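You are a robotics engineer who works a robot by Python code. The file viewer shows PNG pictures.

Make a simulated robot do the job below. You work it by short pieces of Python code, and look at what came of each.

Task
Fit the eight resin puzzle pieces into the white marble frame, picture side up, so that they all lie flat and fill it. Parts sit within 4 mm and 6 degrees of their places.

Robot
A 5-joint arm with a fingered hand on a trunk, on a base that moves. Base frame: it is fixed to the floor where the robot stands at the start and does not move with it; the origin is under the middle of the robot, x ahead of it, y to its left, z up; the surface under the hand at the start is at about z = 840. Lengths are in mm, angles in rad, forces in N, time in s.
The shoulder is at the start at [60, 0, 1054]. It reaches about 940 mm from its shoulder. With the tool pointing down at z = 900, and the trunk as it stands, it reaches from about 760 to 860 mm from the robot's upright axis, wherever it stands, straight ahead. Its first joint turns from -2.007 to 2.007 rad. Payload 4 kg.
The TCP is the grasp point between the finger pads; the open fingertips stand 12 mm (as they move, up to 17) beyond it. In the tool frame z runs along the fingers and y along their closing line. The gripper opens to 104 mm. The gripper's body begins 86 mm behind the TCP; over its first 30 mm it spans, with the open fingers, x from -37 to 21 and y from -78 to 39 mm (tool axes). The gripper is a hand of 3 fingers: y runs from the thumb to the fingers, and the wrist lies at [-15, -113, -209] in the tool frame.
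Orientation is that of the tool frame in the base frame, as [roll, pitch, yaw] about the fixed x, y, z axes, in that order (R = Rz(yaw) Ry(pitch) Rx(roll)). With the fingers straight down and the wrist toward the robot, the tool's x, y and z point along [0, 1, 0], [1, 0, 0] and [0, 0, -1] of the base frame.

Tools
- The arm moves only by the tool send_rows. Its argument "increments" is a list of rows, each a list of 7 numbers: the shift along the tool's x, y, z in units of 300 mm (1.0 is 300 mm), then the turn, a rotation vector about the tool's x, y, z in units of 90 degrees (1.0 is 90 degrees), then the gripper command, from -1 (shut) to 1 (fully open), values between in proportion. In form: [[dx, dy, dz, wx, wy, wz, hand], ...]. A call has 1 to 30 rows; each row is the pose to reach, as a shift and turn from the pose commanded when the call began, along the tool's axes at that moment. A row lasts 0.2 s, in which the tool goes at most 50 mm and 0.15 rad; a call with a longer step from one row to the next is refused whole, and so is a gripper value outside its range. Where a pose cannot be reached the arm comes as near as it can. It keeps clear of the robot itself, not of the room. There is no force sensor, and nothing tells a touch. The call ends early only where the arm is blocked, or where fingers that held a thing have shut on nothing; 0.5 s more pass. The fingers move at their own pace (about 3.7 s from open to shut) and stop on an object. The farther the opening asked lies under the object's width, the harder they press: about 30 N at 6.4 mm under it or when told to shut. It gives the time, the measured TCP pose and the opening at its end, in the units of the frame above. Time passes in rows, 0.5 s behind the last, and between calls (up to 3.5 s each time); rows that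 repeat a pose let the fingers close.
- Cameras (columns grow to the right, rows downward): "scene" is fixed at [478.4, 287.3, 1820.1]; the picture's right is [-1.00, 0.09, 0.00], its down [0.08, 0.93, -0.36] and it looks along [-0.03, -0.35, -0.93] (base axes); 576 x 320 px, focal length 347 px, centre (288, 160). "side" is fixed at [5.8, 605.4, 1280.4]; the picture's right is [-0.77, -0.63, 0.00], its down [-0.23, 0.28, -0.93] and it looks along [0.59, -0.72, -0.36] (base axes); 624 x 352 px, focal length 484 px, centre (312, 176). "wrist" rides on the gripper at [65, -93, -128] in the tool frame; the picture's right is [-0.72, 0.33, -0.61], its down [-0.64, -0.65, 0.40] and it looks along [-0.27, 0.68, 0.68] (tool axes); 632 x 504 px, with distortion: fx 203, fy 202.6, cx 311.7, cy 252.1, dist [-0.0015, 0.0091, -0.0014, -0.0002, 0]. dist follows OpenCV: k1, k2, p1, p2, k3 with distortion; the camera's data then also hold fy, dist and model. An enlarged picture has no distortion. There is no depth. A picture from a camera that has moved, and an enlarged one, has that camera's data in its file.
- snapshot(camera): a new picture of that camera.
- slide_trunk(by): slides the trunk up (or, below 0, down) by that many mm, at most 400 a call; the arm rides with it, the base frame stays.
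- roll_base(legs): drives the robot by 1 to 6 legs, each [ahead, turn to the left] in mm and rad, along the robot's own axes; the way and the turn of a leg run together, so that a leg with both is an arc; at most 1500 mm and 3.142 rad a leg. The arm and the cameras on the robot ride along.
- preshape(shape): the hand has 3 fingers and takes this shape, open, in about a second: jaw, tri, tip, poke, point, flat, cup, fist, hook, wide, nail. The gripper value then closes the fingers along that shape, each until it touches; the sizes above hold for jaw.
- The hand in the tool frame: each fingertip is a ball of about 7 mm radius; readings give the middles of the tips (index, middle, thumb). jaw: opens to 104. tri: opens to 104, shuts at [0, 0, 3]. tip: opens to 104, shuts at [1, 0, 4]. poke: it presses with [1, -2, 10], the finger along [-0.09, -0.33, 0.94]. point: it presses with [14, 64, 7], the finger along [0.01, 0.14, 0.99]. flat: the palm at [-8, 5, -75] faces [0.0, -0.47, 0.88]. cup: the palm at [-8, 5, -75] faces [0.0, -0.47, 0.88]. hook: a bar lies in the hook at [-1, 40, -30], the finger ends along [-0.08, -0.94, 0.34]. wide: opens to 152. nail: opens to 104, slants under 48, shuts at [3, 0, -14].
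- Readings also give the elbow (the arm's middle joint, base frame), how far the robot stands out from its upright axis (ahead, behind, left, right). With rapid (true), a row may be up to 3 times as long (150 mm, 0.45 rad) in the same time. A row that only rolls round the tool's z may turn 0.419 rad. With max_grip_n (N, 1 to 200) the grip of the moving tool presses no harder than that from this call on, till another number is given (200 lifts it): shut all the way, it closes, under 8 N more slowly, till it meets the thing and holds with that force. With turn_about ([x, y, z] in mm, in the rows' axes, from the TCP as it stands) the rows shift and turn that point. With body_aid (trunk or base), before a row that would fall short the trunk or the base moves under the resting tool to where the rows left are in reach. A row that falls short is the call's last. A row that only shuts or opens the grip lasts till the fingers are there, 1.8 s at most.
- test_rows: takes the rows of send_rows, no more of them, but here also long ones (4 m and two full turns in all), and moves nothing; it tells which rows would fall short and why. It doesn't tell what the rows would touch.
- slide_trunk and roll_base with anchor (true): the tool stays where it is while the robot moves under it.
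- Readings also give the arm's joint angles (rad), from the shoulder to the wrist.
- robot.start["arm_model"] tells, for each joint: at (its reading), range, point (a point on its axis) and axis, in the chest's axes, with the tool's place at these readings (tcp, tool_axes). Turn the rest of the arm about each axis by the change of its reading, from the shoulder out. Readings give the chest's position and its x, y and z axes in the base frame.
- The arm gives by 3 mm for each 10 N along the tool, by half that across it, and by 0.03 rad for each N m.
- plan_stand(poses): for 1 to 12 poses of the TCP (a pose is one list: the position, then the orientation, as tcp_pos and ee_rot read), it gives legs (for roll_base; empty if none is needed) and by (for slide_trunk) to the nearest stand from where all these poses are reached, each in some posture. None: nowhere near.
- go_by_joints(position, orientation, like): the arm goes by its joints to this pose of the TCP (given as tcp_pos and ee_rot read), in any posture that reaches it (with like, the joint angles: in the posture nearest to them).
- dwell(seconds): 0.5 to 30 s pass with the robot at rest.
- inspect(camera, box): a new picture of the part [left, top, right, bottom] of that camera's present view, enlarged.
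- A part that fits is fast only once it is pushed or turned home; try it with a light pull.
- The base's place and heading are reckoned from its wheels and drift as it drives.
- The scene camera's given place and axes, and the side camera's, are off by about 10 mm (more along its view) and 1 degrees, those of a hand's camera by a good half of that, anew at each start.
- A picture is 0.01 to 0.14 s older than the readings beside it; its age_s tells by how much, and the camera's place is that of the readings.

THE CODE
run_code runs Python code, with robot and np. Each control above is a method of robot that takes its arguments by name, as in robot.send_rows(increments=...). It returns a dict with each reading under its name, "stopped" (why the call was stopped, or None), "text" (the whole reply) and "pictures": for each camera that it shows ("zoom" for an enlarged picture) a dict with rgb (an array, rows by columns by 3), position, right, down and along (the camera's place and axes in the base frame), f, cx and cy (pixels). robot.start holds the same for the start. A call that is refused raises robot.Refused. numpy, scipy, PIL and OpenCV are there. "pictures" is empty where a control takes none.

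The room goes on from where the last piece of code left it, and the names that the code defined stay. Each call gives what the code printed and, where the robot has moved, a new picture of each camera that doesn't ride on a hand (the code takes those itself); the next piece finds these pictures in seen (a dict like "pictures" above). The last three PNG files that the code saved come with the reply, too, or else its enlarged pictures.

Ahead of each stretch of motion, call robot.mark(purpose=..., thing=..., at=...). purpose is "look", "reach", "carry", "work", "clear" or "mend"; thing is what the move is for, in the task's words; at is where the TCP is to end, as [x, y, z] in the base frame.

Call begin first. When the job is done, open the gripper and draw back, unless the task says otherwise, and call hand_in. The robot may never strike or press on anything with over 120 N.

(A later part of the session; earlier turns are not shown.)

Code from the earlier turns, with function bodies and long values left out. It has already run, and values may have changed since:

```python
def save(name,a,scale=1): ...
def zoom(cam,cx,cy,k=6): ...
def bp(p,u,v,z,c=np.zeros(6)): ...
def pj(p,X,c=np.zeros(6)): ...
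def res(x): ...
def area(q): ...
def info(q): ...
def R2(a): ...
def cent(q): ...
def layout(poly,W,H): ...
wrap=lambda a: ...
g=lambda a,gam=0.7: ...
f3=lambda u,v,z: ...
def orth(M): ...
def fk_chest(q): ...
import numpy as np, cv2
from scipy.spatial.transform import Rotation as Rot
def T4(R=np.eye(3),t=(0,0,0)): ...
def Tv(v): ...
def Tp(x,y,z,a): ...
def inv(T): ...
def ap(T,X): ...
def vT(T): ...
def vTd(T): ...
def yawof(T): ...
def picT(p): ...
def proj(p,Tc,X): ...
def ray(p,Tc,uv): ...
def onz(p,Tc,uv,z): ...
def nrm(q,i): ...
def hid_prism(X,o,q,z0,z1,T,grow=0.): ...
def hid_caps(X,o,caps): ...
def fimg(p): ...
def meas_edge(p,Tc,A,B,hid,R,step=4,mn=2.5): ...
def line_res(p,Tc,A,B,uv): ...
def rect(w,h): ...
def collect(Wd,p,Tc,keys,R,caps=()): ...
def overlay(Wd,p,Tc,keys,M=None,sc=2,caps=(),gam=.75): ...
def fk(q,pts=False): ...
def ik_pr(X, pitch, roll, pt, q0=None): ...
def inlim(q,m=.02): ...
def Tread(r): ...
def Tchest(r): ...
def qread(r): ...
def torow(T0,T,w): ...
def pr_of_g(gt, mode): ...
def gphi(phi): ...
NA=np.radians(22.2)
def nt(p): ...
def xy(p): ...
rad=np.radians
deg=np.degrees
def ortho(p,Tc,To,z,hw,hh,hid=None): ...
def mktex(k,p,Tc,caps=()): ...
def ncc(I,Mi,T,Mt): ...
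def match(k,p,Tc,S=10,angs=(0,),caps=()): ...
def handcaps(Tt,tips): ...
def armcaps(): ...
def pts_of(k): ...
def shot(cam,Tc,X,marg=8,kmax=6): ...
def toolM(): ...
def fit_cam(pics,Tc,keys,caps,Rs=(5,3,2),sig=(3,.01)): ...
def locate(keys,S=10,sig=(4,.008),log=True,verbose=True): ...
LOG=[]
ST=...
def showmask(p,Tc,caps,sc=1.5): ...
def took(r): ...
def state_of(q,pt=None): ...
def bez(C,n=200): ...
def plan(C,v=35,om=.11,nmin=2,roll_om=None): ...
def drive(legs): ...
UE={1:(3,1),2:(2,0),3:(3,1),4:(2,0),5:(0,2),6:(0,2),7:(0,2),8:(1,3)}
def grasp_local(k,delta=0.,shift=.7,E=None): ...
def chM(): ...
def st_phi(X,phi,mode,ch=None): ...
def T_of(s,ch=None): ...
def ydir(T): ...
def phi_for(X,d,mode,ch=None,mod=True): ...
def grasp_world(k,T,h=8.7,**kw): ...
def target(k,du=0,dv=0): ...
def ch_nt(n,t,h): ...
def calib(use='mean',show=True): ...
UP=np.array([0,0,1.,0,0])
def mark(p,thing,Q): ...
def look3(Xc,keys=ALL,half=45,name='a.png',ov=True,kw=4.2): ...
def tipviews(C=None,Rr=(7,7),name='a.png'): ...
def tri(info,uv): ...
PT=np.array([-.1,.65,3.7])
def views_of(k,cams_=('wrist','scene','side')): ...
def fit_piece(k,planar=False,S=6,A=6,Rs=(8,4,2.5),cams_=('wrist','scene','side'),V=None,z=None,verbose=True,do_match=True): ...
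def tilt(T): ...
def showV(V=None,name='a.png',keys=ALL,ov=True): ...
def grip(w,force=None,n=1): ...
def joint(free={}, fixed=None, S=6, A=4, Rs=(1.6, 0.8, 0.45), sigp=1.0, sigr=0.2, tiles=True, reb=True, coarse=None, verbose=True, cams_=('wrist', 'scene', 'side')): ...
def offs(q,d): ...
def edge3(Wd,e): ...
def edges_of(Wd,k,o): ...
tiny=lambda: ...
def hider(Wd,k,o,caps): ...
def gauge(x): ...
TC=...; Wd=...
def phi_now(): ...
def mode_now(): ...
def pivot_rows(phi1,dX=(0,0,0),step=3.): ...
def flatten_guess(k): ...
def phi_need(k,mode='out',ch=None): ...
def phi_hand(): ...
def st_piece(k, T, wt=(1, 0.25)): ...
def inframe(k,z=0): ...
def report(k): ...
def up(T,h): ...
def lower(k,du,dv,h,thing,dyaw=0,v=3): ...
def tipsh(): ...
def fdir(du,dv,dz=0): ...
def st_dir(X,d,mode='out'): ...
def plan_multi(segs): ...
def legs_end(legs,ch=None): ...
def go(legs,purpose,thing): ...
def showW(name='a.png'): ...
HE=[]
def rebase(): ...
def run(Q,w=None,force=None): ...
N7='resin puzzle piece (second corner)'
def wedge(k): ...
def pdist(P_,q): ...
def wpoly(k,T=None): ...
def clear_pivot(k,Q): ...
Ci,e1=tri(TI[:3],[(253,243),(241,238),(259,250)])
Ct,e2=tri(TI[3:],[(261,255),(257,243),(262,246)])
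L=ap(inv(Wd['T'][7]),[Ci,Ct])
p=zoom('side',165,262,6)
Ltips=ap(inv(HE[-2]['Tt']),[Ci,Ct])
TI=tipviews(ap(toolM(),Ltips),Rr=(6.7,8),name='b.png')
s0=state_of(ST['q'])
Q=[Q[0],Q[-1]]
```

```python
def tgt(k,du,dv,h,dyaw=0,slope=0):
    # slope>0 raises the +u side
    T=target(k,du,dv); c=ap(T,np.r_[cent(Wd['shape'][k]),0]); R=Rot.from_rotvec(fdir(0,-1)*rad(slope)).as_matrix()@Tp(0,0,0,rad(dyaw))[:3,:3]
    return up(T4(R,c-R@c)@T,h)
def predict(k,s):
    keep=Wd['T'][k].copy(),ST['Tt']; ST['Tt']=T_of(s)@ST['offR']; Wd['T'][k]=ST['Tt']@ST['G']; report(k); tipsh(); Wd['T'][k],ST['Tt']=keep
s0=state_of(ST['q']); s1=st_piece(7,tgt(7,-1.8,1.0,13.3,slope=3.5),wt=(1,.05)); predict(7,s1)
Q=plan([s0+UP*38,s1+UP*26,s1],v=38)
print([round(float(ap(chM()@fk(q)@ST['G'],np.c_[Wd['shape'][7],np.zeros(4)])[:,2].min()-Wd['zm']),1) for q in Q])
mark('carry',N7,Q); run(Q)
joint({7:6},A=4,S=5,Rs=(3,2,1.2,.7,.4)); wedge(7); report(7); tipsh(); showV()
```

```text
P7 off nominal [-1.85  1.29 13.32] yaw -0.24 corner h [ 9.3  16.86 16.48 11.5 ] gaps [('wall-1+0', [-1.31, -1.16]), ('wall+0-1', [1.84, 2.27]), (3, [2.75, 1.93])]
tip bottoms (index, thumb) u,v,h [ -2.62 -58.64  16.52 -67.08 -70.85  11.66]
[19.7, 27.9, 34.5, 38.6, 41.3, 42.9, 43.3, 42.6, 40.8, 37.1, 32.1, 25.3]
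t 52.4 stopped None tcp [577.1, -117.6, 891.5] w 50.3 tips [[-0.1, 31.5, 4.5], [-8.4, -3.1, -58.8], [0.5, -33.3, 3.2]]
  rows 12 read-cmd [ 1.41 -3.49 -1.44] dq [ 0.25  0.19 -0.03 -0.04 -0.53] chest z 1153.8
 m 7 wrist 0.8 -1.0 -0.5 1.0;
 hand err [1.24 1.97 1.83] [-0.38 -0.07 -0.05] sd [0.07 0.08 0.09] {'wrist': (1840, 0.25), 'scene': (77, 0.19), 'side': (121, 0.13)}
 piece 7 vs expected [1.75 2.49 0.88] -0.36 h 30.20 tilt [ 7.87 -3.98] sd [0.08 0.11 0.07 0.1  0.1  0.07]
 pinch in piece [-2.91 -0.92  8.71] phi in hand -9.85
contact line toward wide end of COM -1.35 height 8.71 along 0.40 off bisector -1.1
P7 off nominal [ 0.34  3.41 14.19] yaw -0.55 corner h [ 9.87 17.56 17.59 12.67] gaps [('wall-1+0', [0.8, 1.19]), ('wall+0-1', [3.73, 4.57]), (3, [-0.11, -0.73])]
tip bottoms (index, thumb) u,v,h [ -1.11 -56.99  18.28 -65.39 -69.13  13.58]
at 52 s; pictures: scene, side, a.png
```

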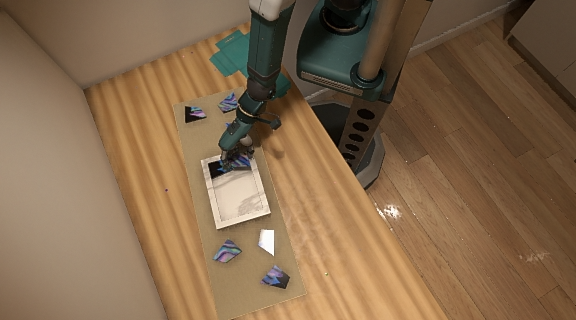

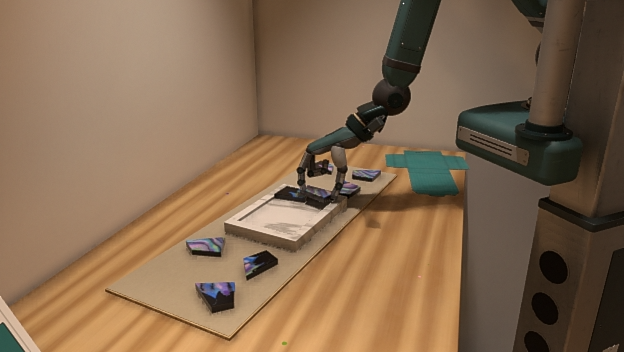

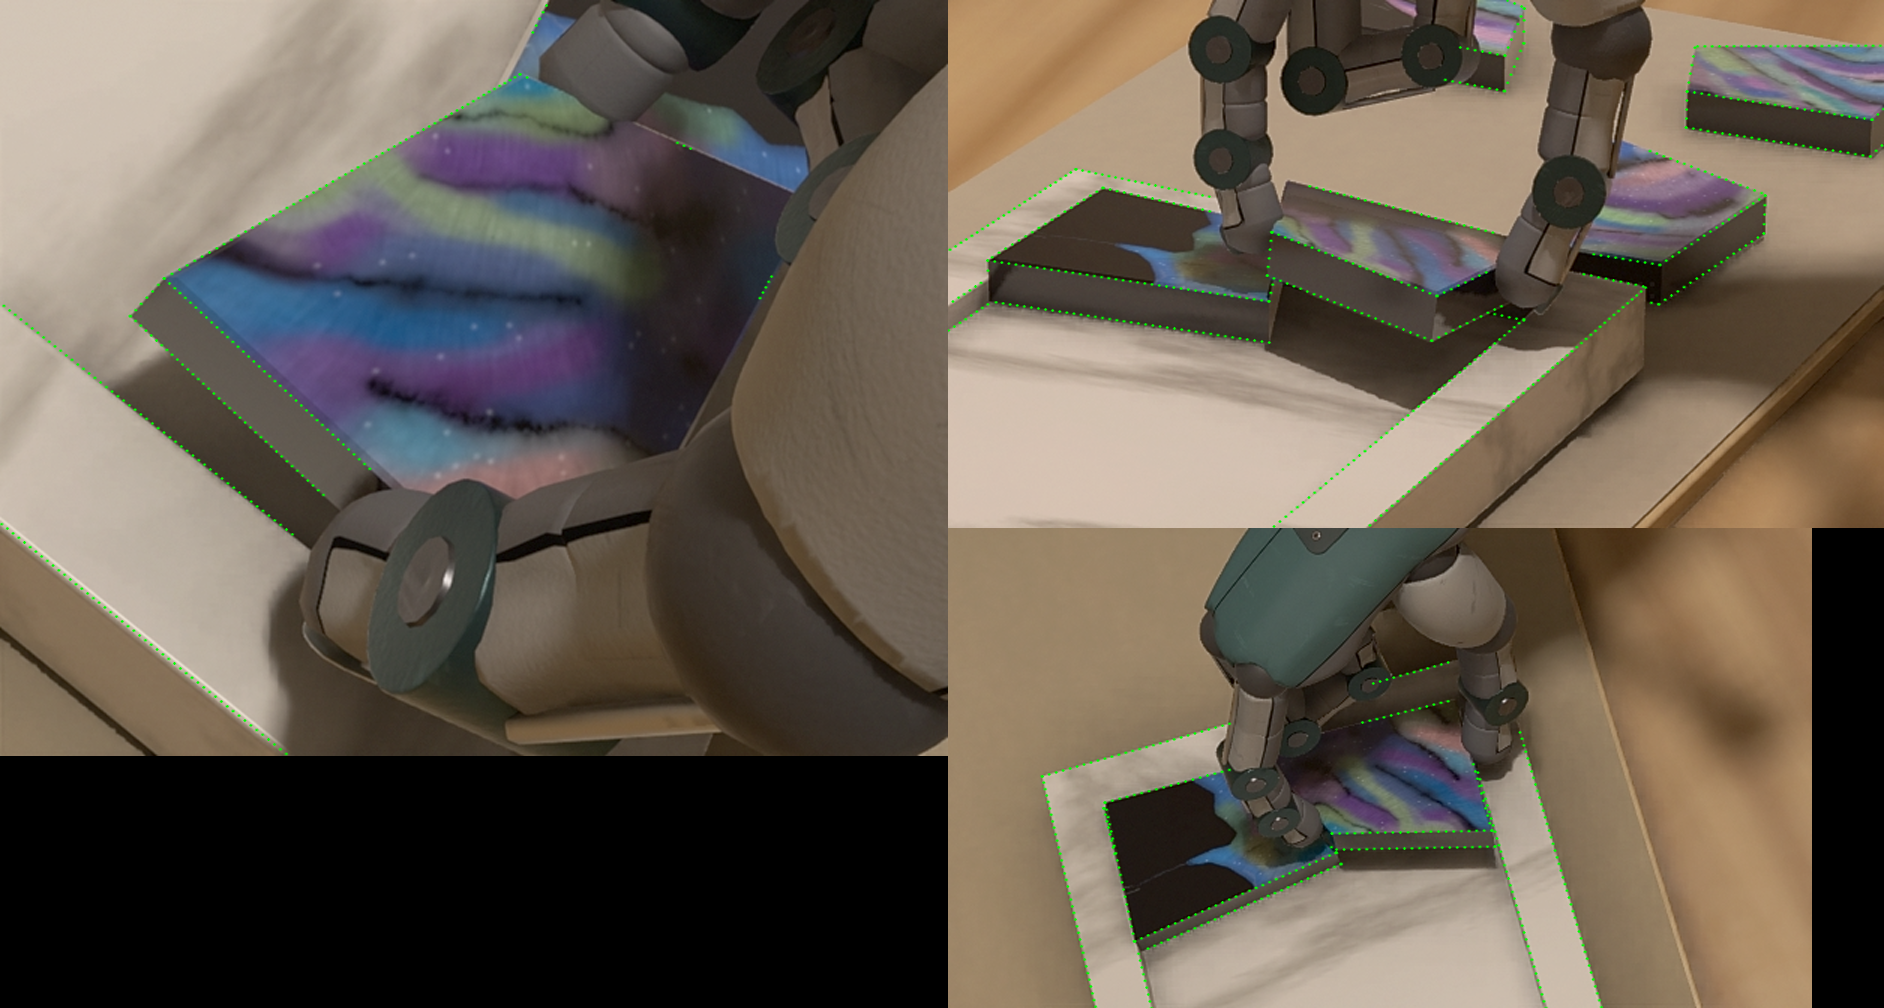

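```python
def shift_rows(steps,dyaw=0.):
    s0=state_of(ST['q']); Q=[]; q=ST['q']; d=np.zeros(2)
    if dyaw:
        ph=phi_now(); m=mode_now(); dph=rad(dyaw)*(1+(1.325*np.sin(ph))**2)/(1.325*np.cos(ph)); d=pr_of_g(gphi(ph+dph),m)-pr_of_g(gphi(ph),m)
    for st in steps:
        q=ik_pr(s0[:3]+chM()[:3,:3].T@fdir(*st),*(s0[3:]+d),PT,q); assert inlim(q); Q.append(q)
    return Q
Q=shift_rows([(-.35,-2.5,-1.2),(-.4,-2.7,-4.5),(-.4,-2.7,-6.7)])
mark('carry',N7,Q); run(Q)
joint({7:6},A=3,S=4,Rs=(3,2,1.2,.7,.4)); wedge(7); report(7); tipsh(); showV()
```

```text
t 53.2 stopped None tcp [577.4, -118.9, 886.0] w 50.3 tips [[-0.1, 31.5, 4.5], [-8.4, -3.1, -58.8], [0.5, -33.3, 3.2]]
  rows 3 read-cmd [ 1.58 -2.07 -0.24] dq [ 0.23  0.07 -0.09  0.09 -0.3 ] chest z 1153.8
 m 7 wrist 0.81 -0.5 0.0 1.0;
 hand err [0.07 0.44 0.66] [-0.33  0.06 -0.07] sd [0.06 0.09 0.1 ] {'wrist': (1856, 0.22), 'scene': (79, 0.2), 'side': (121, 0.15)}
 piece 7 vs expected [-0.2   0.31  1.32] 0.12 h 24.80 tilt [ 7.98 -3.93] sd [0.1  0.13 0.07 0.1  0.09 0.09]
 pinch in piece [-2.85 -0.66  8.04] phi in hand -9.84
contact line toward wide end of COM -1.23 height 8.04 along 0.64 off bisector -1.3
P7 off nominal [-0.2   1.11  8.8 ] yaw -0.68 corner h [ 4.47 12.24 12.21  7.22] gaps [('wall-1+0', [0.2, 0.71]), ('wall+0-1', [1.34, 2.34]), (3, [1.29, 0.77])]
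tip bottoms (index, thumb) u,v,h [ -1.32 -59.45  12.18 -65.67 -71.23   7.6 ]
at 53 s; pictures: scene, side, a.png
```

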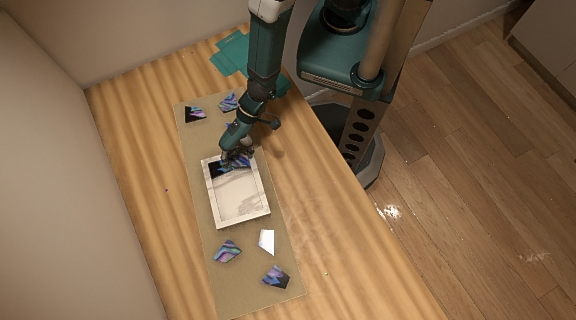

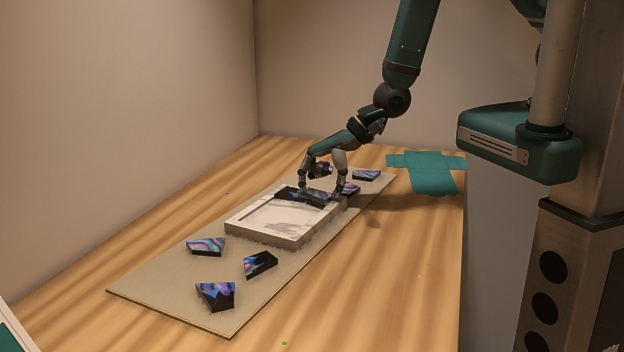

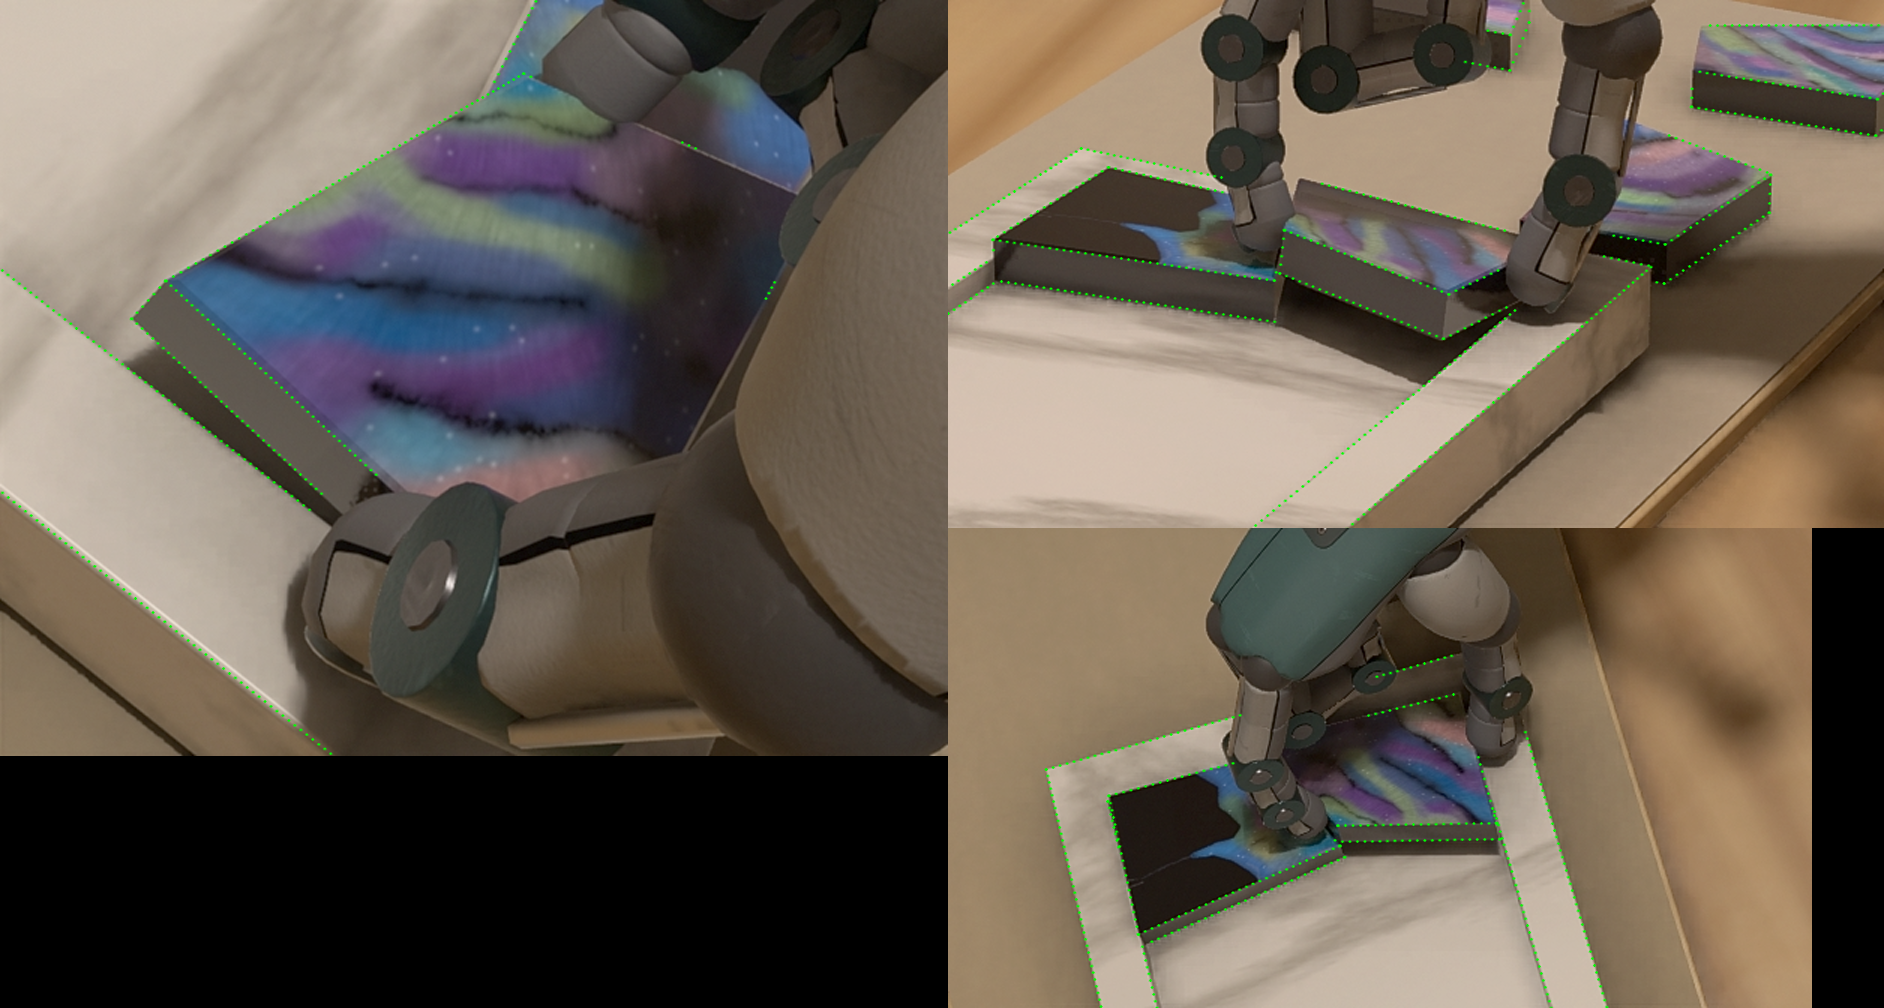

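```python
Q=shift_rows([(0,-.5,-1.2)]*4)
mark('carry',N7,Q); run(Q,[0,0,61,61])
ST['held']=None; Wd['T'][7]=target(7,0,.5)
joint({7:6},A=3,S=4,Rs=(3,2,1.2,.7,.4)); report(7); tipsh(); showV()
```

```text
t 55.1 stopped None tcp [577.6, -118.8, 885.6] w 61.7 tips [[0.2, 37.2, 4.2], [-8.4, -3.1, -58.8], [1.5, -38.7, 3.1]]
  rows 4 read-cmd [ 1.69 -1.48  0.56] dq [ 0.18 -0.02 -0.15  0.52 -0.25] chest z 1153.8
 m 7 wrist 0.83 0.0 0.0 0.0;
 hand err [0.17 0.62 0.72] [-0.35  0.13  0.02] sd [0.07 0.09 0.13] {'wrist': (1869, 0.25), 'scene': (96, 0.16), 'side': (130, 0.15)}
 piece 7 vs expected [ 0.61  0.46 -0.04] -0.79 h 15.96 tilt [-0.05 -0.08] sd [0.08 0.1  0.08 0.09 0.11 0.07]
P7 off nominal [ 0.69  0.84 -0.04] yaw -0.79 corner h [-0.06 -0.09 -0.01  0.03] gaps [('wall-1+0', [0.96, 1.73]), ('wall+0-1', [0.88, 1.79]), (3, [0.4, 0.2])]
tip bottoms (index, thumb) u,v,h [  4.58 -58.4   12.02 -70.99 -72.13   6.81]
at 55 s; pictures: scene, side, a.png
```

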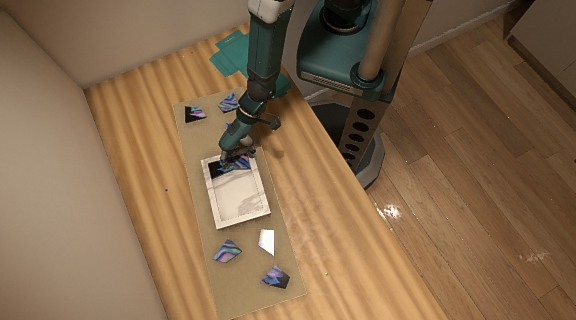

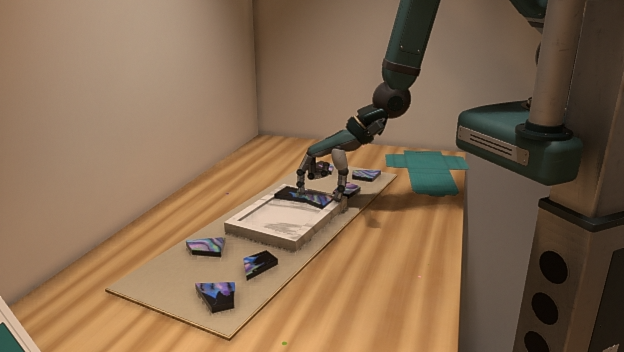

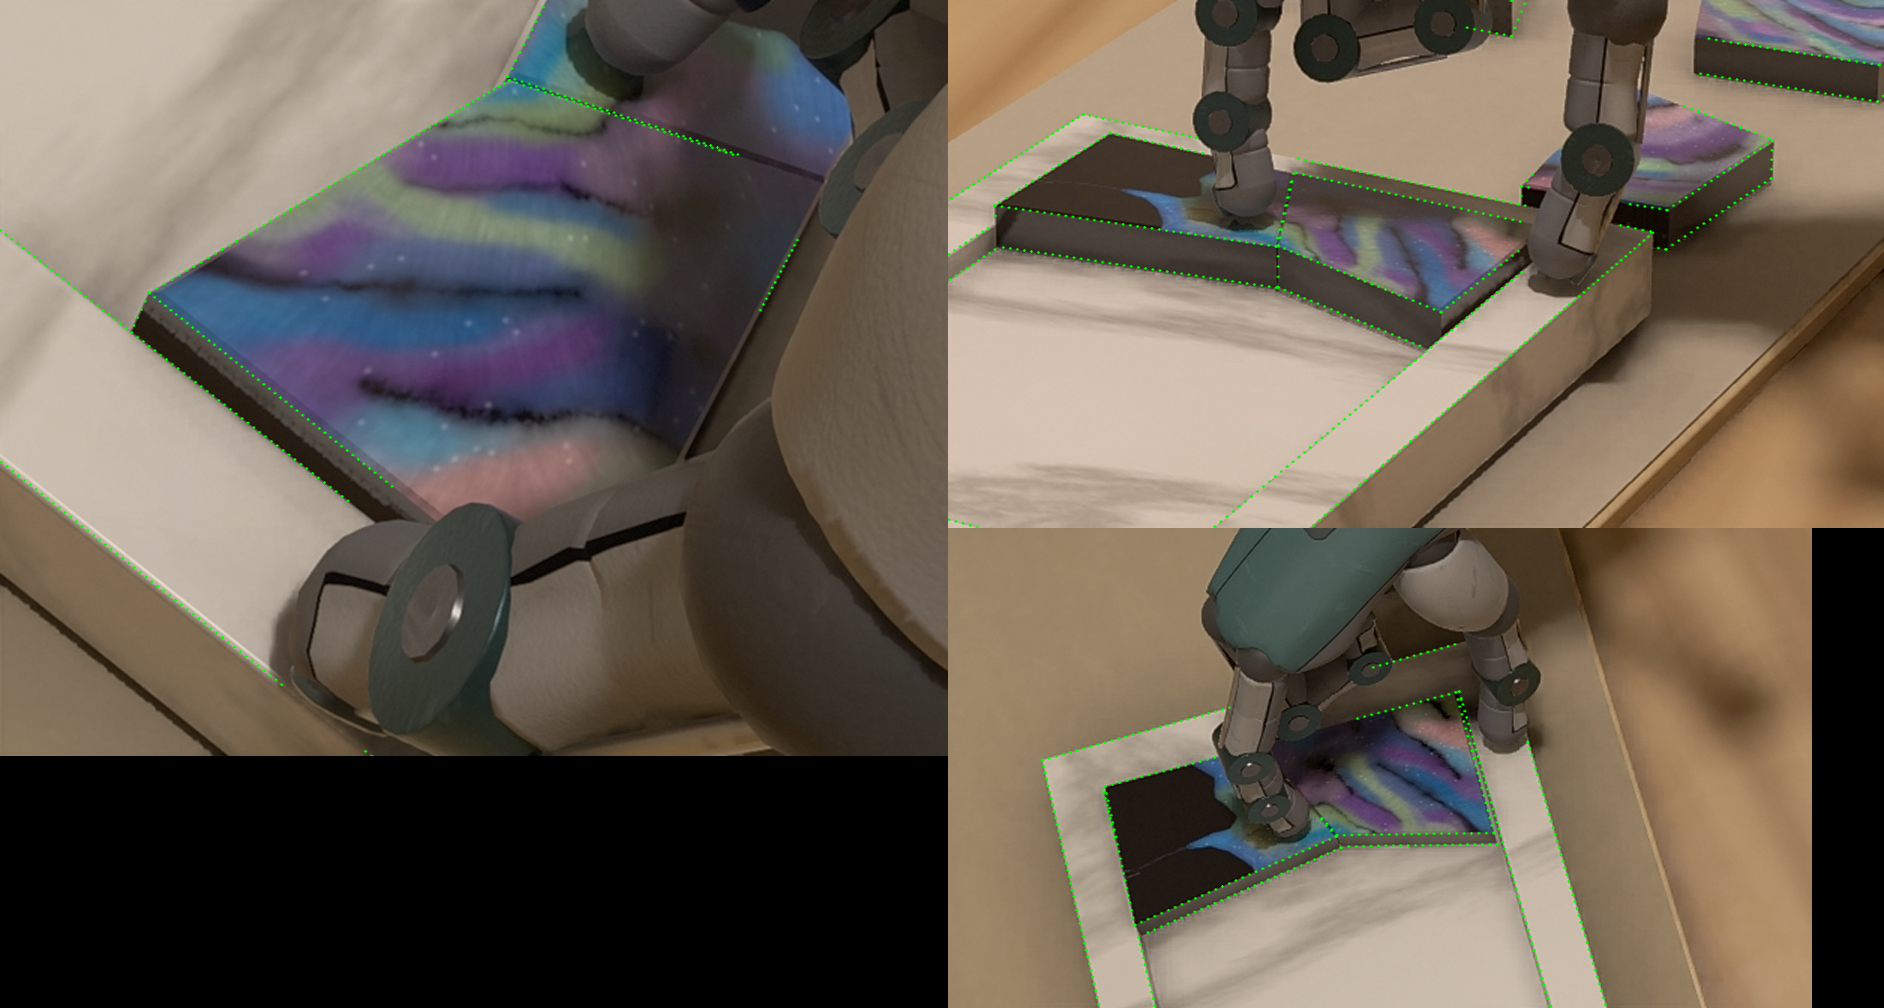

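```python
PLACED=[3,7]; Wd['T'][7]=Tp(*Wd['T'][7][:2,3],Wd['zm']+16,yawof(Wd['T'][7]))
Vs={v[0]:v for v in ST['V']}; KN=[]
for us,uc in (((1325,47),(1335,715)),((1447,24),(1405,663))):
    X_,e=tri([(Vs['side'][1],TC['side']),(Vs['scene'][1],TC['scene'])],[((us[0]-948)/1.5,us[1]/1.5),((uc[0]-948)/1.5,(uc[1]-528)/1.5)]); KN.append(ap(inv(toolM()),X_)); print(KN[-1],e*10)
for ph in (-30,-35,-38,-42,-45):
    gt=gphi(rad(ph)); print(ph,[round(float(8.2-((k_+[-16,0,0])-PT)@gt-7.6*gt[2]),1) for k_ in KN])
VE={k:tuple((i+1)%4 for i in UE[k]) for k in UE}
def psi_of(X,d,ch): 
    v=X[:2]-ap(ch,[60,0,0])[:2]; return deg(wrap(2*(d-np.arctan2(v[1],v[0])))/2).round(1)
for tb in (-190,-215,-240):
    ch=ch_nt(5,tb,-8); print('stand',tb)
    for k,mode in ((8,'out'),(2,'in'),(5,'out'),(1,'out'),(6,'in'),(4,'out')):
        Xg,d,w,mg=grasp_world(k,Wd['T'][k],shift=2); Xv,dv,wv,mv=grasp_world(k,Wd['T'][k],shift=2,E=VE[k]); Xp,dp,_,_=grasp_world(k,up(target(k),9),shift=0)
        try: ph=phi_for(Xp,dp,mode,ch); s=st_phi(Xp,ph,mode,ch); q=ik_pr(s[:3],s[3],s[4],PT); pl=(deg(ph).round(1),deg(q).round(),inlim(q))
        except Exception as e: pl=e
        print(' ',k,'u psi',psi_of(Xg,d,ch),'phi',deg(phi_for(Xg,d,'out',ch)).round(1),'w %.0f mg %.0f'%(w,mg),'| v psi',psi_of(Xv,dv,ch),'w %.0f mg %.0f'%(wv,mv),'| place',*pl)
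```

```text
[  6.22  18.9  -33.37] [ 9.09 -2.06 -8.09  9.98]
[  5.95  -7.81 -43.11] [ 7.51 -1.79 -6.89  8.24]
-30 [28.9, 37.2]
-35 [26.8, 34.6]
-38 [25.5, 33.0]
-42 [23.6, 30.7]
-45 [22.2, 28.9]
stand -190
  8 u psi -85.2 phi -72.0 w 59 mg 8 | v psi 12.5 w 47 mg 16 | place -6.0 [  5.  35. 124. -16.  10.] True
  2 u psi 40.9 phi 37.0 w 60 mg 9 | v psi -43.5 w 47 mg 17 | place -10.6 [  -1.   55.   82.   82. -163.] True
  5 u psi 23.5 phi 18.7 w 59 mg 14 | v psi -81.7 w 44 mg 25 | place 6.1 [ -3.  30. 134. -22. -10.] True
  1 u psi 28.5 phi 23.2 w 57 mg 14 | v psi -77.7 w 47 mg 24 | place 6.8 [ -2.  35. 122. -15. -11.] True
  6 u psi 27.5 phi 22.1 w 55 mg 5 | v psi -45.3 w 41 mg 12 | place -22.3 [ -12.   73.   46.  103. -146.] True
  4 u psi -78.6 phi -72.0 w 63 mg 11 | v psi 18.5 w 44 mg 19 | place -16.5 [ -6.  32. 136. -28.  26.] True
stand -215
  8 u psi -87.6 phi -72.0 w 59 mg 8 | v psi 10.1 w 47 mg 16 | place -8.0 [  2.  35. 125. -17.  13.] True
  2 u psi 38.6 phi 34.0 w 60 mg 9 | v psi -45.7 w 47 mg 17 | place -13.5 [  -5.   55.   82.   82. -158.] True
  5 u psi 21.1 phi 16.6 w 59 mg 14 | v psi -84.1 w 44 mg 25 | place 3.9 [ -6.  30. 134. -22.  -6.] True
  1 u psi 26.5 phi 21.3 w 57 mg 14 | v psi -79.7 w 47 mg 24 | place 4.9 [ -5.  35. 122. -15.  -8.] True
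  6 u psi 24.6 phi 19.5 w 55 mg 5 | v psi -48.1 w 41 mg 12 | place -25.3 [ -14.   76.   42.  106. -142.] True
  4 u psi -81.4 phi -72.0 w 63 mg 11 | v psi 15.7 w 44 mg 19 | place -19.1 [ -8.  33. 136. -30.  30.] True
stand -240
  8 u psi -89.9 phi -72.0 w 59 mg 8 | v psi 7.8 w 47 mg 16 | place -10.1 [ -1.  35. 126. -19.  16.] True
  2 u psi 36.3 phi 31.0 w 60 mg 9 | v psi -48.1 w 47 mg 17 | place -16.6 [  -8.   56.   81.   84. -154.] True
  5 u psi 18.7 phi 14.7 w 59 mg 14 | v psi -86.5 w 44 mg 25 | place 1.7 [ -9.  30. 134. -22.  -3.] True
  1 u psi 24.4 phi 19.4 w 57 mg 14 | v psi -81.8 w 47 mg 24 | place 2.9 [ -7.  35. 122. -15.  -5.] True
  6 u psi 21.8 phi 17.2 w 55 mg 5 | v psi -50.9 w 41 mg 12 | place -28.7 [ -17.   80.   35.  111. -138.] True
  4 u psi -84.4 phi -72.0 w 63 mg 11 | v psi 12.8 w 44 mg 19 | place -22.0 [-11.  33. 137. -32.  34.] True
at 55 s; pictures: none, as the robot has not moved
```

```python
NM={3:'resin puzzle piece (first corner)',7:N7,8:'resin puzzle piece (second row, far)',2:'resin puzzle piece (second row, near)',5:'resin puzzle piece (third row, near)',1:'resin puzzle piece (third row, far)',6:'resin puzzle piece (third corner)',4:'resin puzzle piece (last corner)'}
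def hover(k,lift=45,over=55,hv=17,v=36,extra=11,mid=None,**kw):
    Xg,d,w,mg=grasp_world(k,Wd['T'][k],**kw); ST['gr']=(k,kw); sg=st_dir(Xg,d); s0=state_of(ST['q']); print('phi',deg(phi_for(Xg,d,'out')).round(1),'w %.1f margin %.1f'%(w,mg))
    Q=plan(([s0+UP*lift] if lift else [])+(mid or [])+[sg+UP*over,sg+UP*hv],v=v)
    print([round(float(ap(chM()@fk(q),PT)[2]-Wd['zm'])) for q in Q])
    mark('reach',NM[k],Q); run(Q,np.r_[ST['w'],ST['w'],np.linspace(ST['w'],w+extra,len(Q)-2)])
def descend():
    k,kw=ST['gr']; Xg,d,w,mg=grasp_world(k,Wd['T'][k],**kw); sg=st_dir(Xg,d); Q=plan([sg+UP*10,sg],v=7); mark('reach',NM[k],Q); run(Q)
    joint({k:3},S=0); wedge(k)
CH3=ch_nt(5,-225,-8)
hover(4,shift=.5,h=8.6,E=VE[4],v=25)
joint({4:3},S=5,A=2,sigp=2,Rs=(3,2,1.2,.7,.4)); showV()
```

```text
phi -15.6 w 43.7 margin 20.9
[40, 52, 60, 60, 56, 45, 33, 26]
t 57.1 stopped None tcp [585.5, -231.4, 877.3] w 54.2 tips [[0.1, 33.9, 4.0], [-9.2, -3.4, -47.6], [-0.6, -34.9, 3.0]]
  rows 8 read-cmd [ 0.94 -3.56 -0.76] dq [ 0.21  0.22 -0.03 -0.05 -0.43] chest z 1153.8
 m 4 wrist 0.72 -0.5 0.0 -2.0;
 hand err [ 0.1   0.32 -0.93] [-0.31 -0.08  0.15] sd [0.05 0.09 0.15] {'wrist': (2074, 0.24), 'scene': (94, 0.15), 'side': (106, 0.34)}
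 piece 4 vs expected [ 0.03 -0.16  0.  ] 0.06 h 0.00 tilt [0. 0.] sd [0.09 0.08 0.11]
at 57 s; pictures: scene, side, a.png
```

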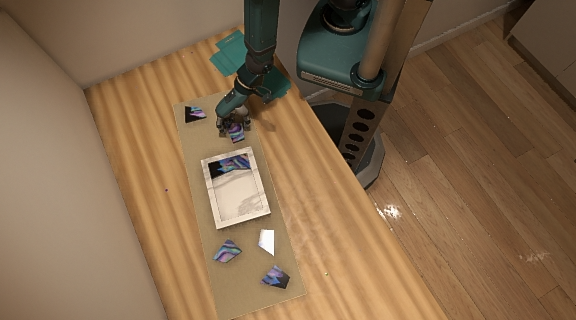

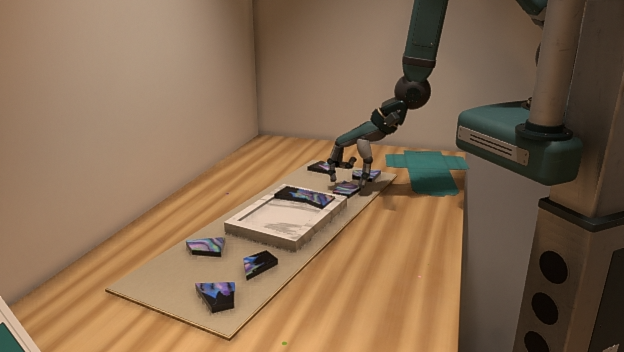

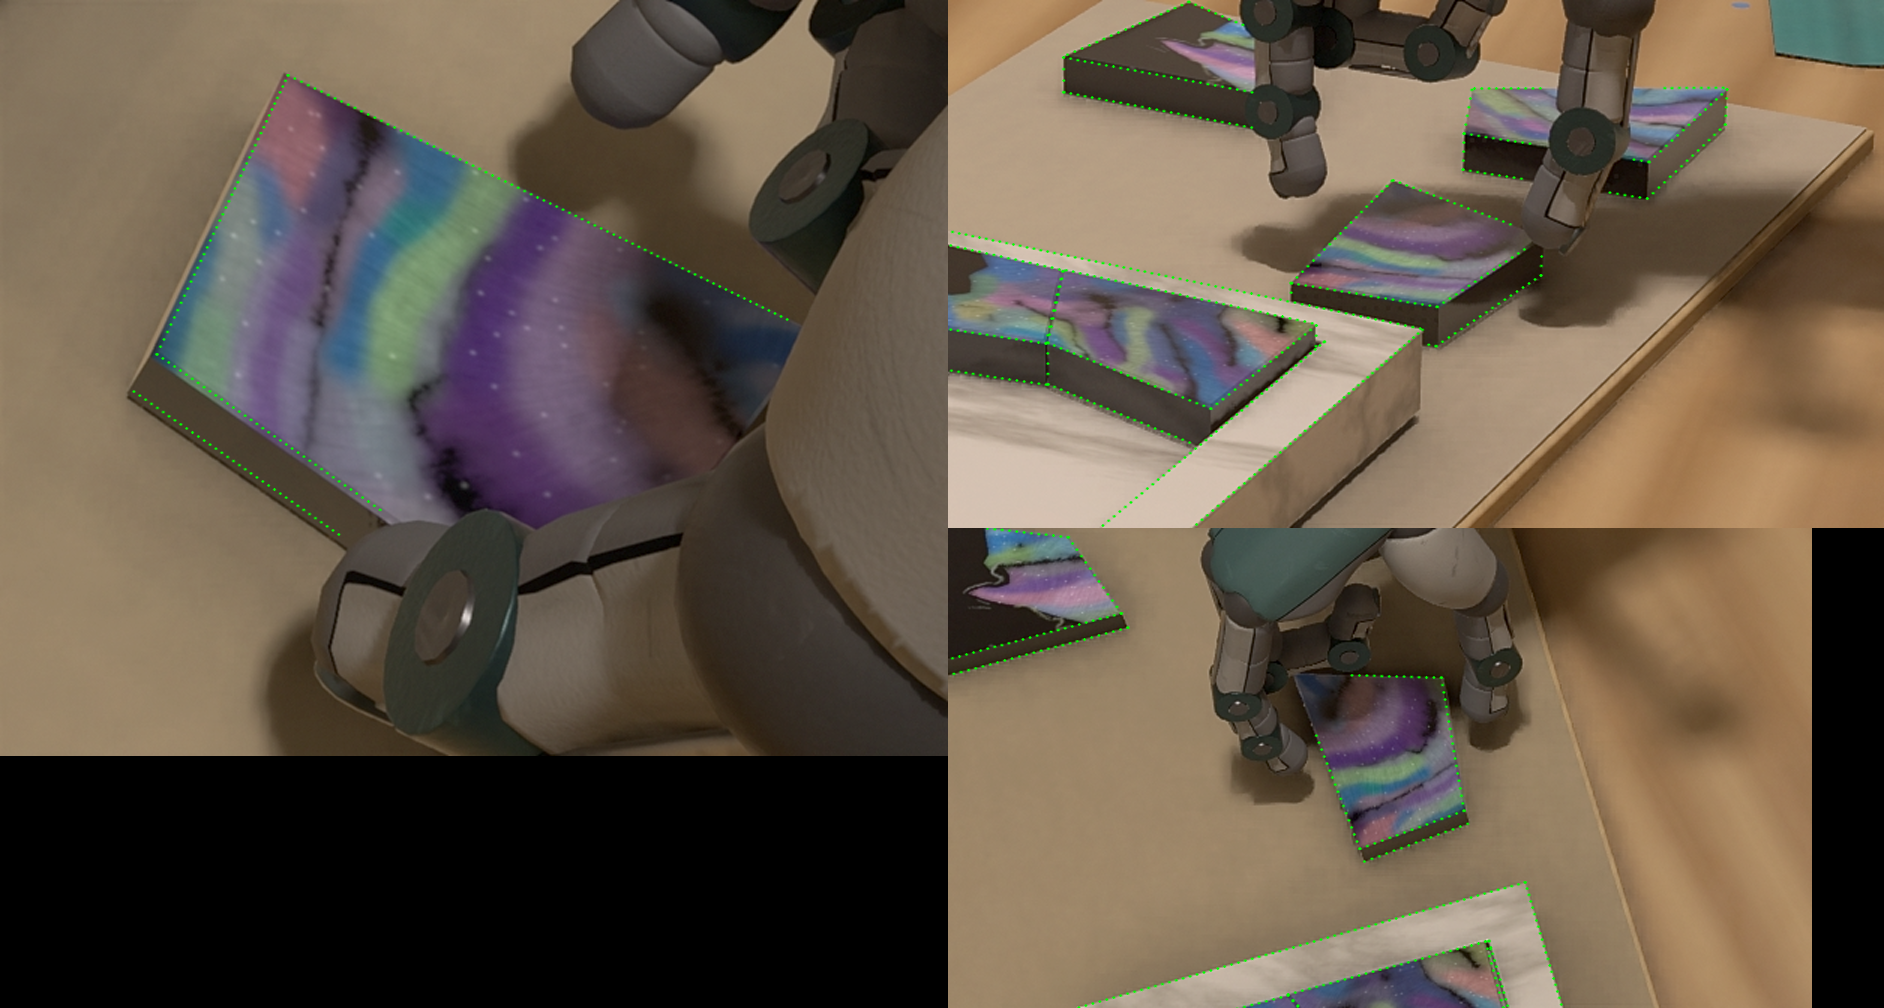

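```python
def az(X,ch): v=np.asarray(X)[:2]-ap(ch,[60,0,0])[:2]; return np.arctan2(v[1],v[0])
Xp,dp,_,_=grasp_world(4,target(4),shift=.3); Xu,du_,_,_=grasp_world(4,Wd['T'][4],shift=.3)
ph=phi_for(Xp,dp,'out',CH3); turn=wrap(ydir(T_of(st_phi(Xu,ph,'out',CH3),CH3))-du_); print('turn',deg(turn),deg(ph))
descend()
r=grip(0,4); ST['held']=4; ST['G']=inv(toolM())@Wd['T'][4]
ph1=phi_for(ap(toolM(),PT),ydir(toolM())+turn,'out',mod=False); Q=pivot_rows(ph1,step=4); print(deg(ph1),clear_pivot(4,Q))
mark('work',NM[4]+', turned on the mat',Q); run(Q)
flatten_guess(4); joint({4:6},A=5,S=5); print('turned',deg(yawof(Wd['T'][4]))); showV()
```

```text
turn 53.55737153228846 -20.300666912059594
t 58.6 stopped None tcp [585.0, -230.8, 861.1] w 54.1 tips [[0.1, 33.9, 4.0], [-8.7, -3.6, -47.1], [-0.6, -34.9, 3.0]]
  rows 5 read-cmd [ 0.51 -2.48 -0.89] dq [ 0.16  0.02  0.05 -0.1  -0.59] chest z 1153.8

 hand err [-0.67 -0.93  0.47] [-0.27  0.08  0.24] sd [0.05 0.15 0.18] {'wrist': (1817, 0.35), 'scene': (85, 0.18), 'side': (103, 0.39)}
 piece 4 vs expected [-0.04  0.16  0.  ] 0.07 h 0.00 tilt [0. 0.] sd [0.1  0.08 0.1 ]
contact line toward wide end of COM -0.60 height 9.07 along -1.68 off bisector -83.2
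t 59.9 stopped None tcp [585.1, -230.7, 860.8] w 40.7 tips [[0.2, 27.0, 4.1], [-8.5, -3.7, -51.8], [-0.2, -29.0, 3.0]]
  rows 1 read-cmd [ 0.61 -2.38 -1.19] dq [ 0.16  0.13  0.05 -0.1  -0.59] chest z 1153.8
24.272612235654158 {2: 41.4, 'F': 28.9}
t 62.6 stopped None tcp [583.7, -229.9, 861.7] w 41.2 tips [[0.2, 27.0, 4.1], [-9.5, -2.4, -55.5], [1.2, -29.5, 3.2]]
  rows 11 read-cmd [ 0.48 -2.7  -0.03] dq [ 0.14  0.1   0.07 -0.19 -0.29] chest z 1153.8
 m 4 wrist 0.4 -0.5 -1.0 0.0;
 hand err [ 0.24 -0.12  0.57] [-0.11 -0.11 -0.31] sd [0.07 0.05 0.07] {'wrist': (1535, 0.18), 'scene': (60, 0.62), 'side': (106, 0.28)}
 piece 4 vs expected [-0.29 -1.31  1.16] -1.12 h 1.16 tilt [-1.46 -0.18] sd [0.11 0.13 0.08 0.08 0.13 0.12]
 pinch in piece [-0.51 -0.8   8.46] phi in hand 22.97
turned 52.56640448411169
at 63 s; pictures: scene, side, a.png
```

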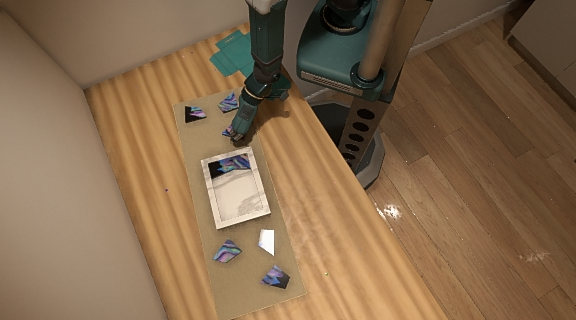

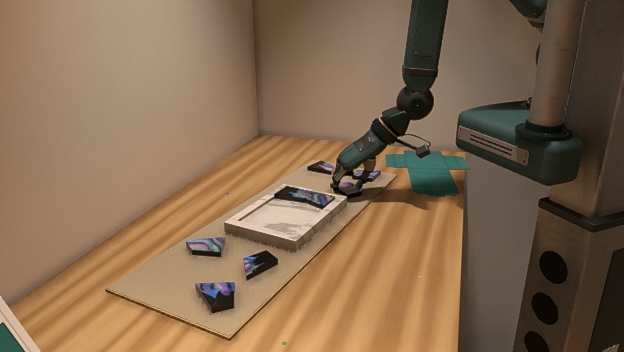

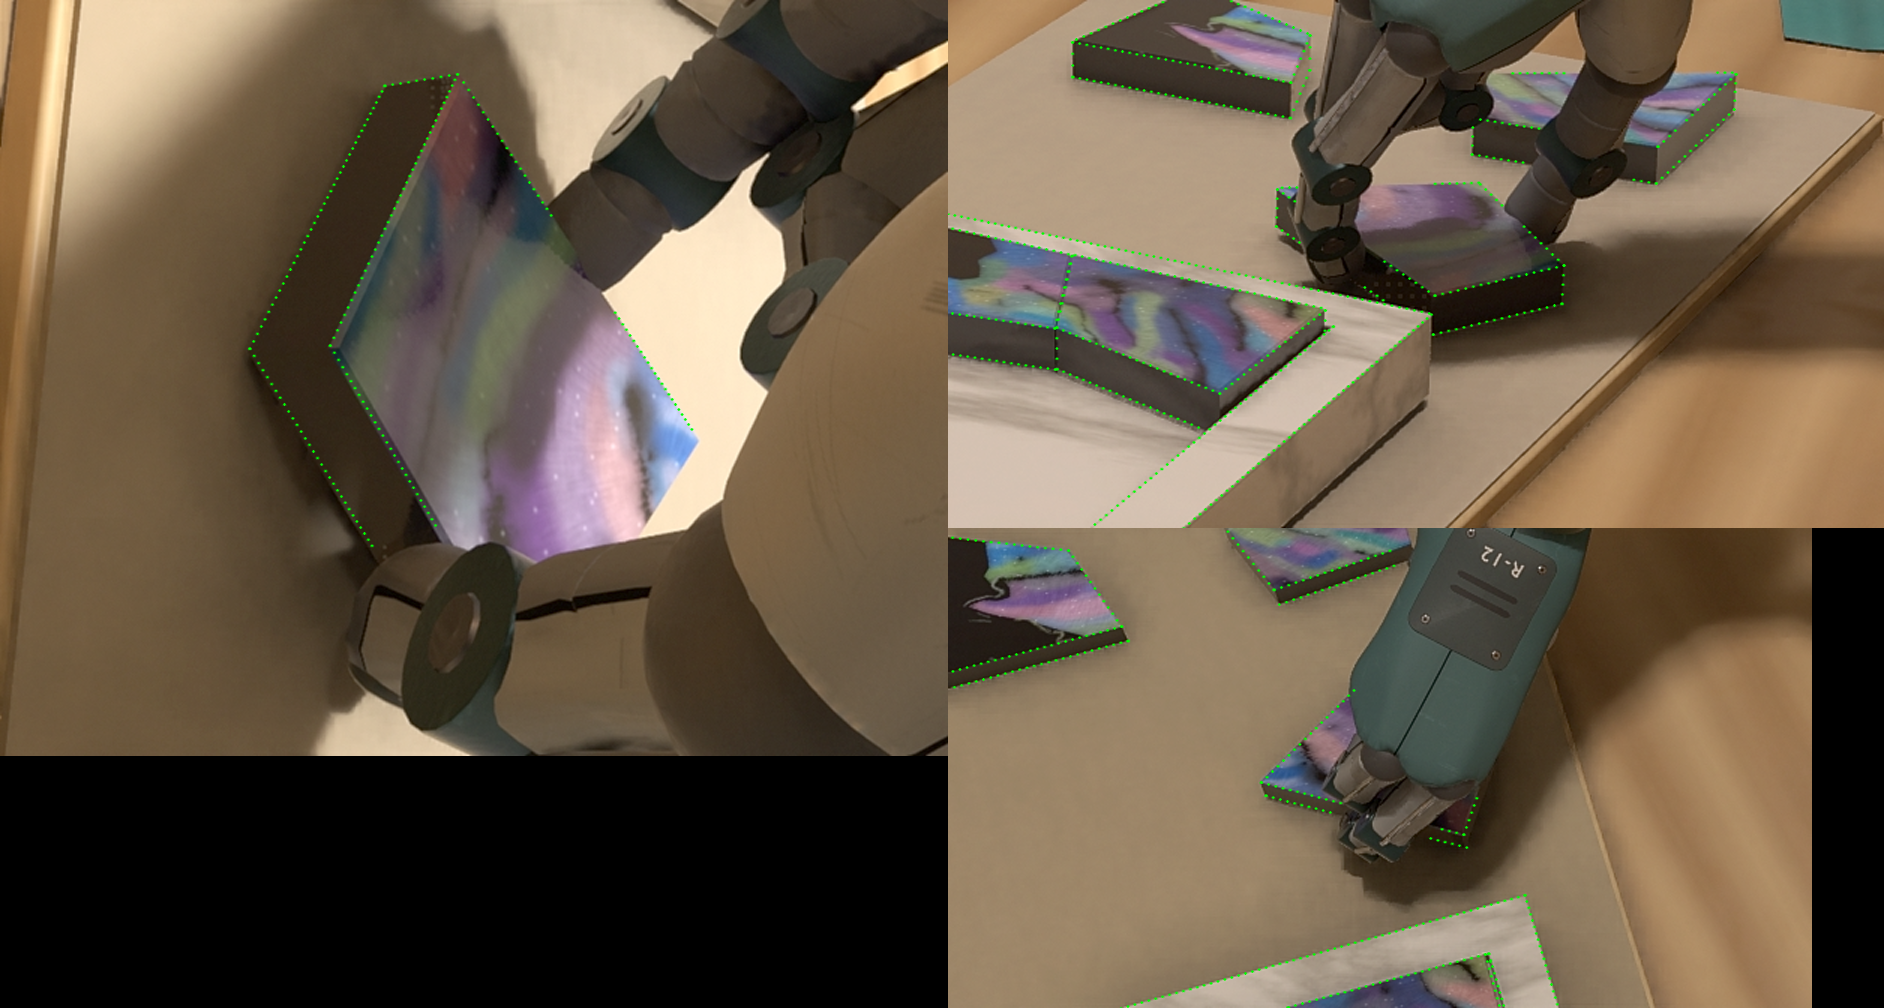

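```python
s0=state_of(ST['q']); s1=np.r_[60+470*np.cos(rad(72)),470*np.sin(rad(72)),s0[2]+75,pr_of_g(gphi(rad(10)),'out')]
Q=[ST['q']]+plan([s0+UP*60,s1],v=30)
mark('clear',NM[4],Q); run(Q,57); ST['held']=None
Wd['T'][4]=Tp(*Wd['T'][4][:2,3],Wd['zm'],yawof(Wd['T'][4]))
b=nt(chM()[:3,3]); h=deg(yawof(chM())-NA); goal=np.array([7,-203.]); dv_=b-goal; hd=deg(np.arctan2(dv_[1],dv_[0]))
legs=[[0,rad(hd-h)],[-np.linalg.norm(dv_),0],[0,rad(-25-hd)]]; print(b,h,legs,[nt((legs_end(legs[:i],chM())@fk(ST['q']))[:3,3]) for i in (1,2,3)])
r=go(legs,'reach',NM[8])
joint({},coarse=[8,6,5],sigp=3,sigr=(.2,.2,1.5),Rs=(4,3,2,1.2,.7,.4)); print('base nt',nt(chM()[:3,3]),deg(yawof(chM())-NA)); showW()
joint({4:3,7:3,3:3},S=3,A=2,cams_=('scene','side'),reb=False); report(7); report(3)
```

```text
t 65.6 stopped None tcp [565.1, -136.3, 935.8] w 57.9 tips [[-0.6, 34.9, 3.0], [-9.3, -3.7, -46.8], [1.1, -37.1, 2.9]]
  rows 9 read-cmd [-0.18 -1.86 -1.22] dq [ 0.11  0.24 -0.09  0.14 -0.35] chest z 1153.8
[   4.76 -469.54] -49.0552999764071 [[0, np.float64(-0.723019997953213)], [np.float64(-266.546725906415), 0], [0, np.float64(1.1428641850964312)]] [array([ 449.45, -677.72]), array([ 451.69, -411.18]), array([380.95, 115.2 ])]
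t 72.2 stopped None tcp [312.2, 245.4, 936.3] w 57.9 tips [[-0.6, 34.9, 3.0], [-9.3, -3.7, -46.8], [1.1, -37.1, 2.9]]
  base [87.8, -190.8, -0.052] chest [83.9, -189.3, 1153.8] heading -2.88 read-cmd [ 1.71 -0.89 -0.72]
base nt [   9.28 -201.12] -24.978353886744124
 m 8 0.88 0.5 5.5; m 6 0.99 0.0 5.0; m 5 0.99 0.0 5.5;
 hand err [ 0.79 -4.14 -1.06] [-0.23 -0.04 -0.19] sd [0.56 0.39 0.85] {'wrist': (309, 0.16), 'scene': (0, 0.0), 'side': (0, 0.0)}
base nt [   7.41 -204.01] -25.16660106660555
 m 4 scene 1.0 -0.5 -1.0 -1.0; m 7 scene 1.0 0.0 0.0 0.0; m 3 scene 1.0 0.0 0.0 0.0;
 hand err [0. 0. 0.] [-0.23 -0.04  0.  ] sd [1. 1. 1.] {'scene': (399, 0.14), 'side': (175, 0.22)}
 piece 4 vs expected [ 0.65 -1.16  0.  ] -0.47 h 0.00 tilt [0. 0.] sd [0.13 0.13 0.16]
 piece 7 vs expected [-0.18 -0.08  0.  ] -0.12 h 16.00 tilt [0. 0.] sd [0.1  0.13 0.12]
 piece 3 vs expected [0.29 0.09 0.  ] 0.13 h 16.00 tilt [0. 0.] sd [0.1  0.12 0.12]
P7 off nominal [0.5  0.79 0.  ] yaw -0.91 corner h [0. 0. 0. 0.] gaps [('wall-1+0', [0.73, 1.61]), ('wall+0-1', [0.75, 1.81]), (3, [0.8, 0.78])]
P3 off nominal [0.21 0.15 0.  ] yaw -1.10 corner h [0. 0. 0. 0.] gaps [('wall+1+0', [-0.13, 0.85]), ('wall+0-1', [0.27, 1.16]), (7, [0.78, 0.8])]
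at 72 s; pictures: scene, side, a.png
```

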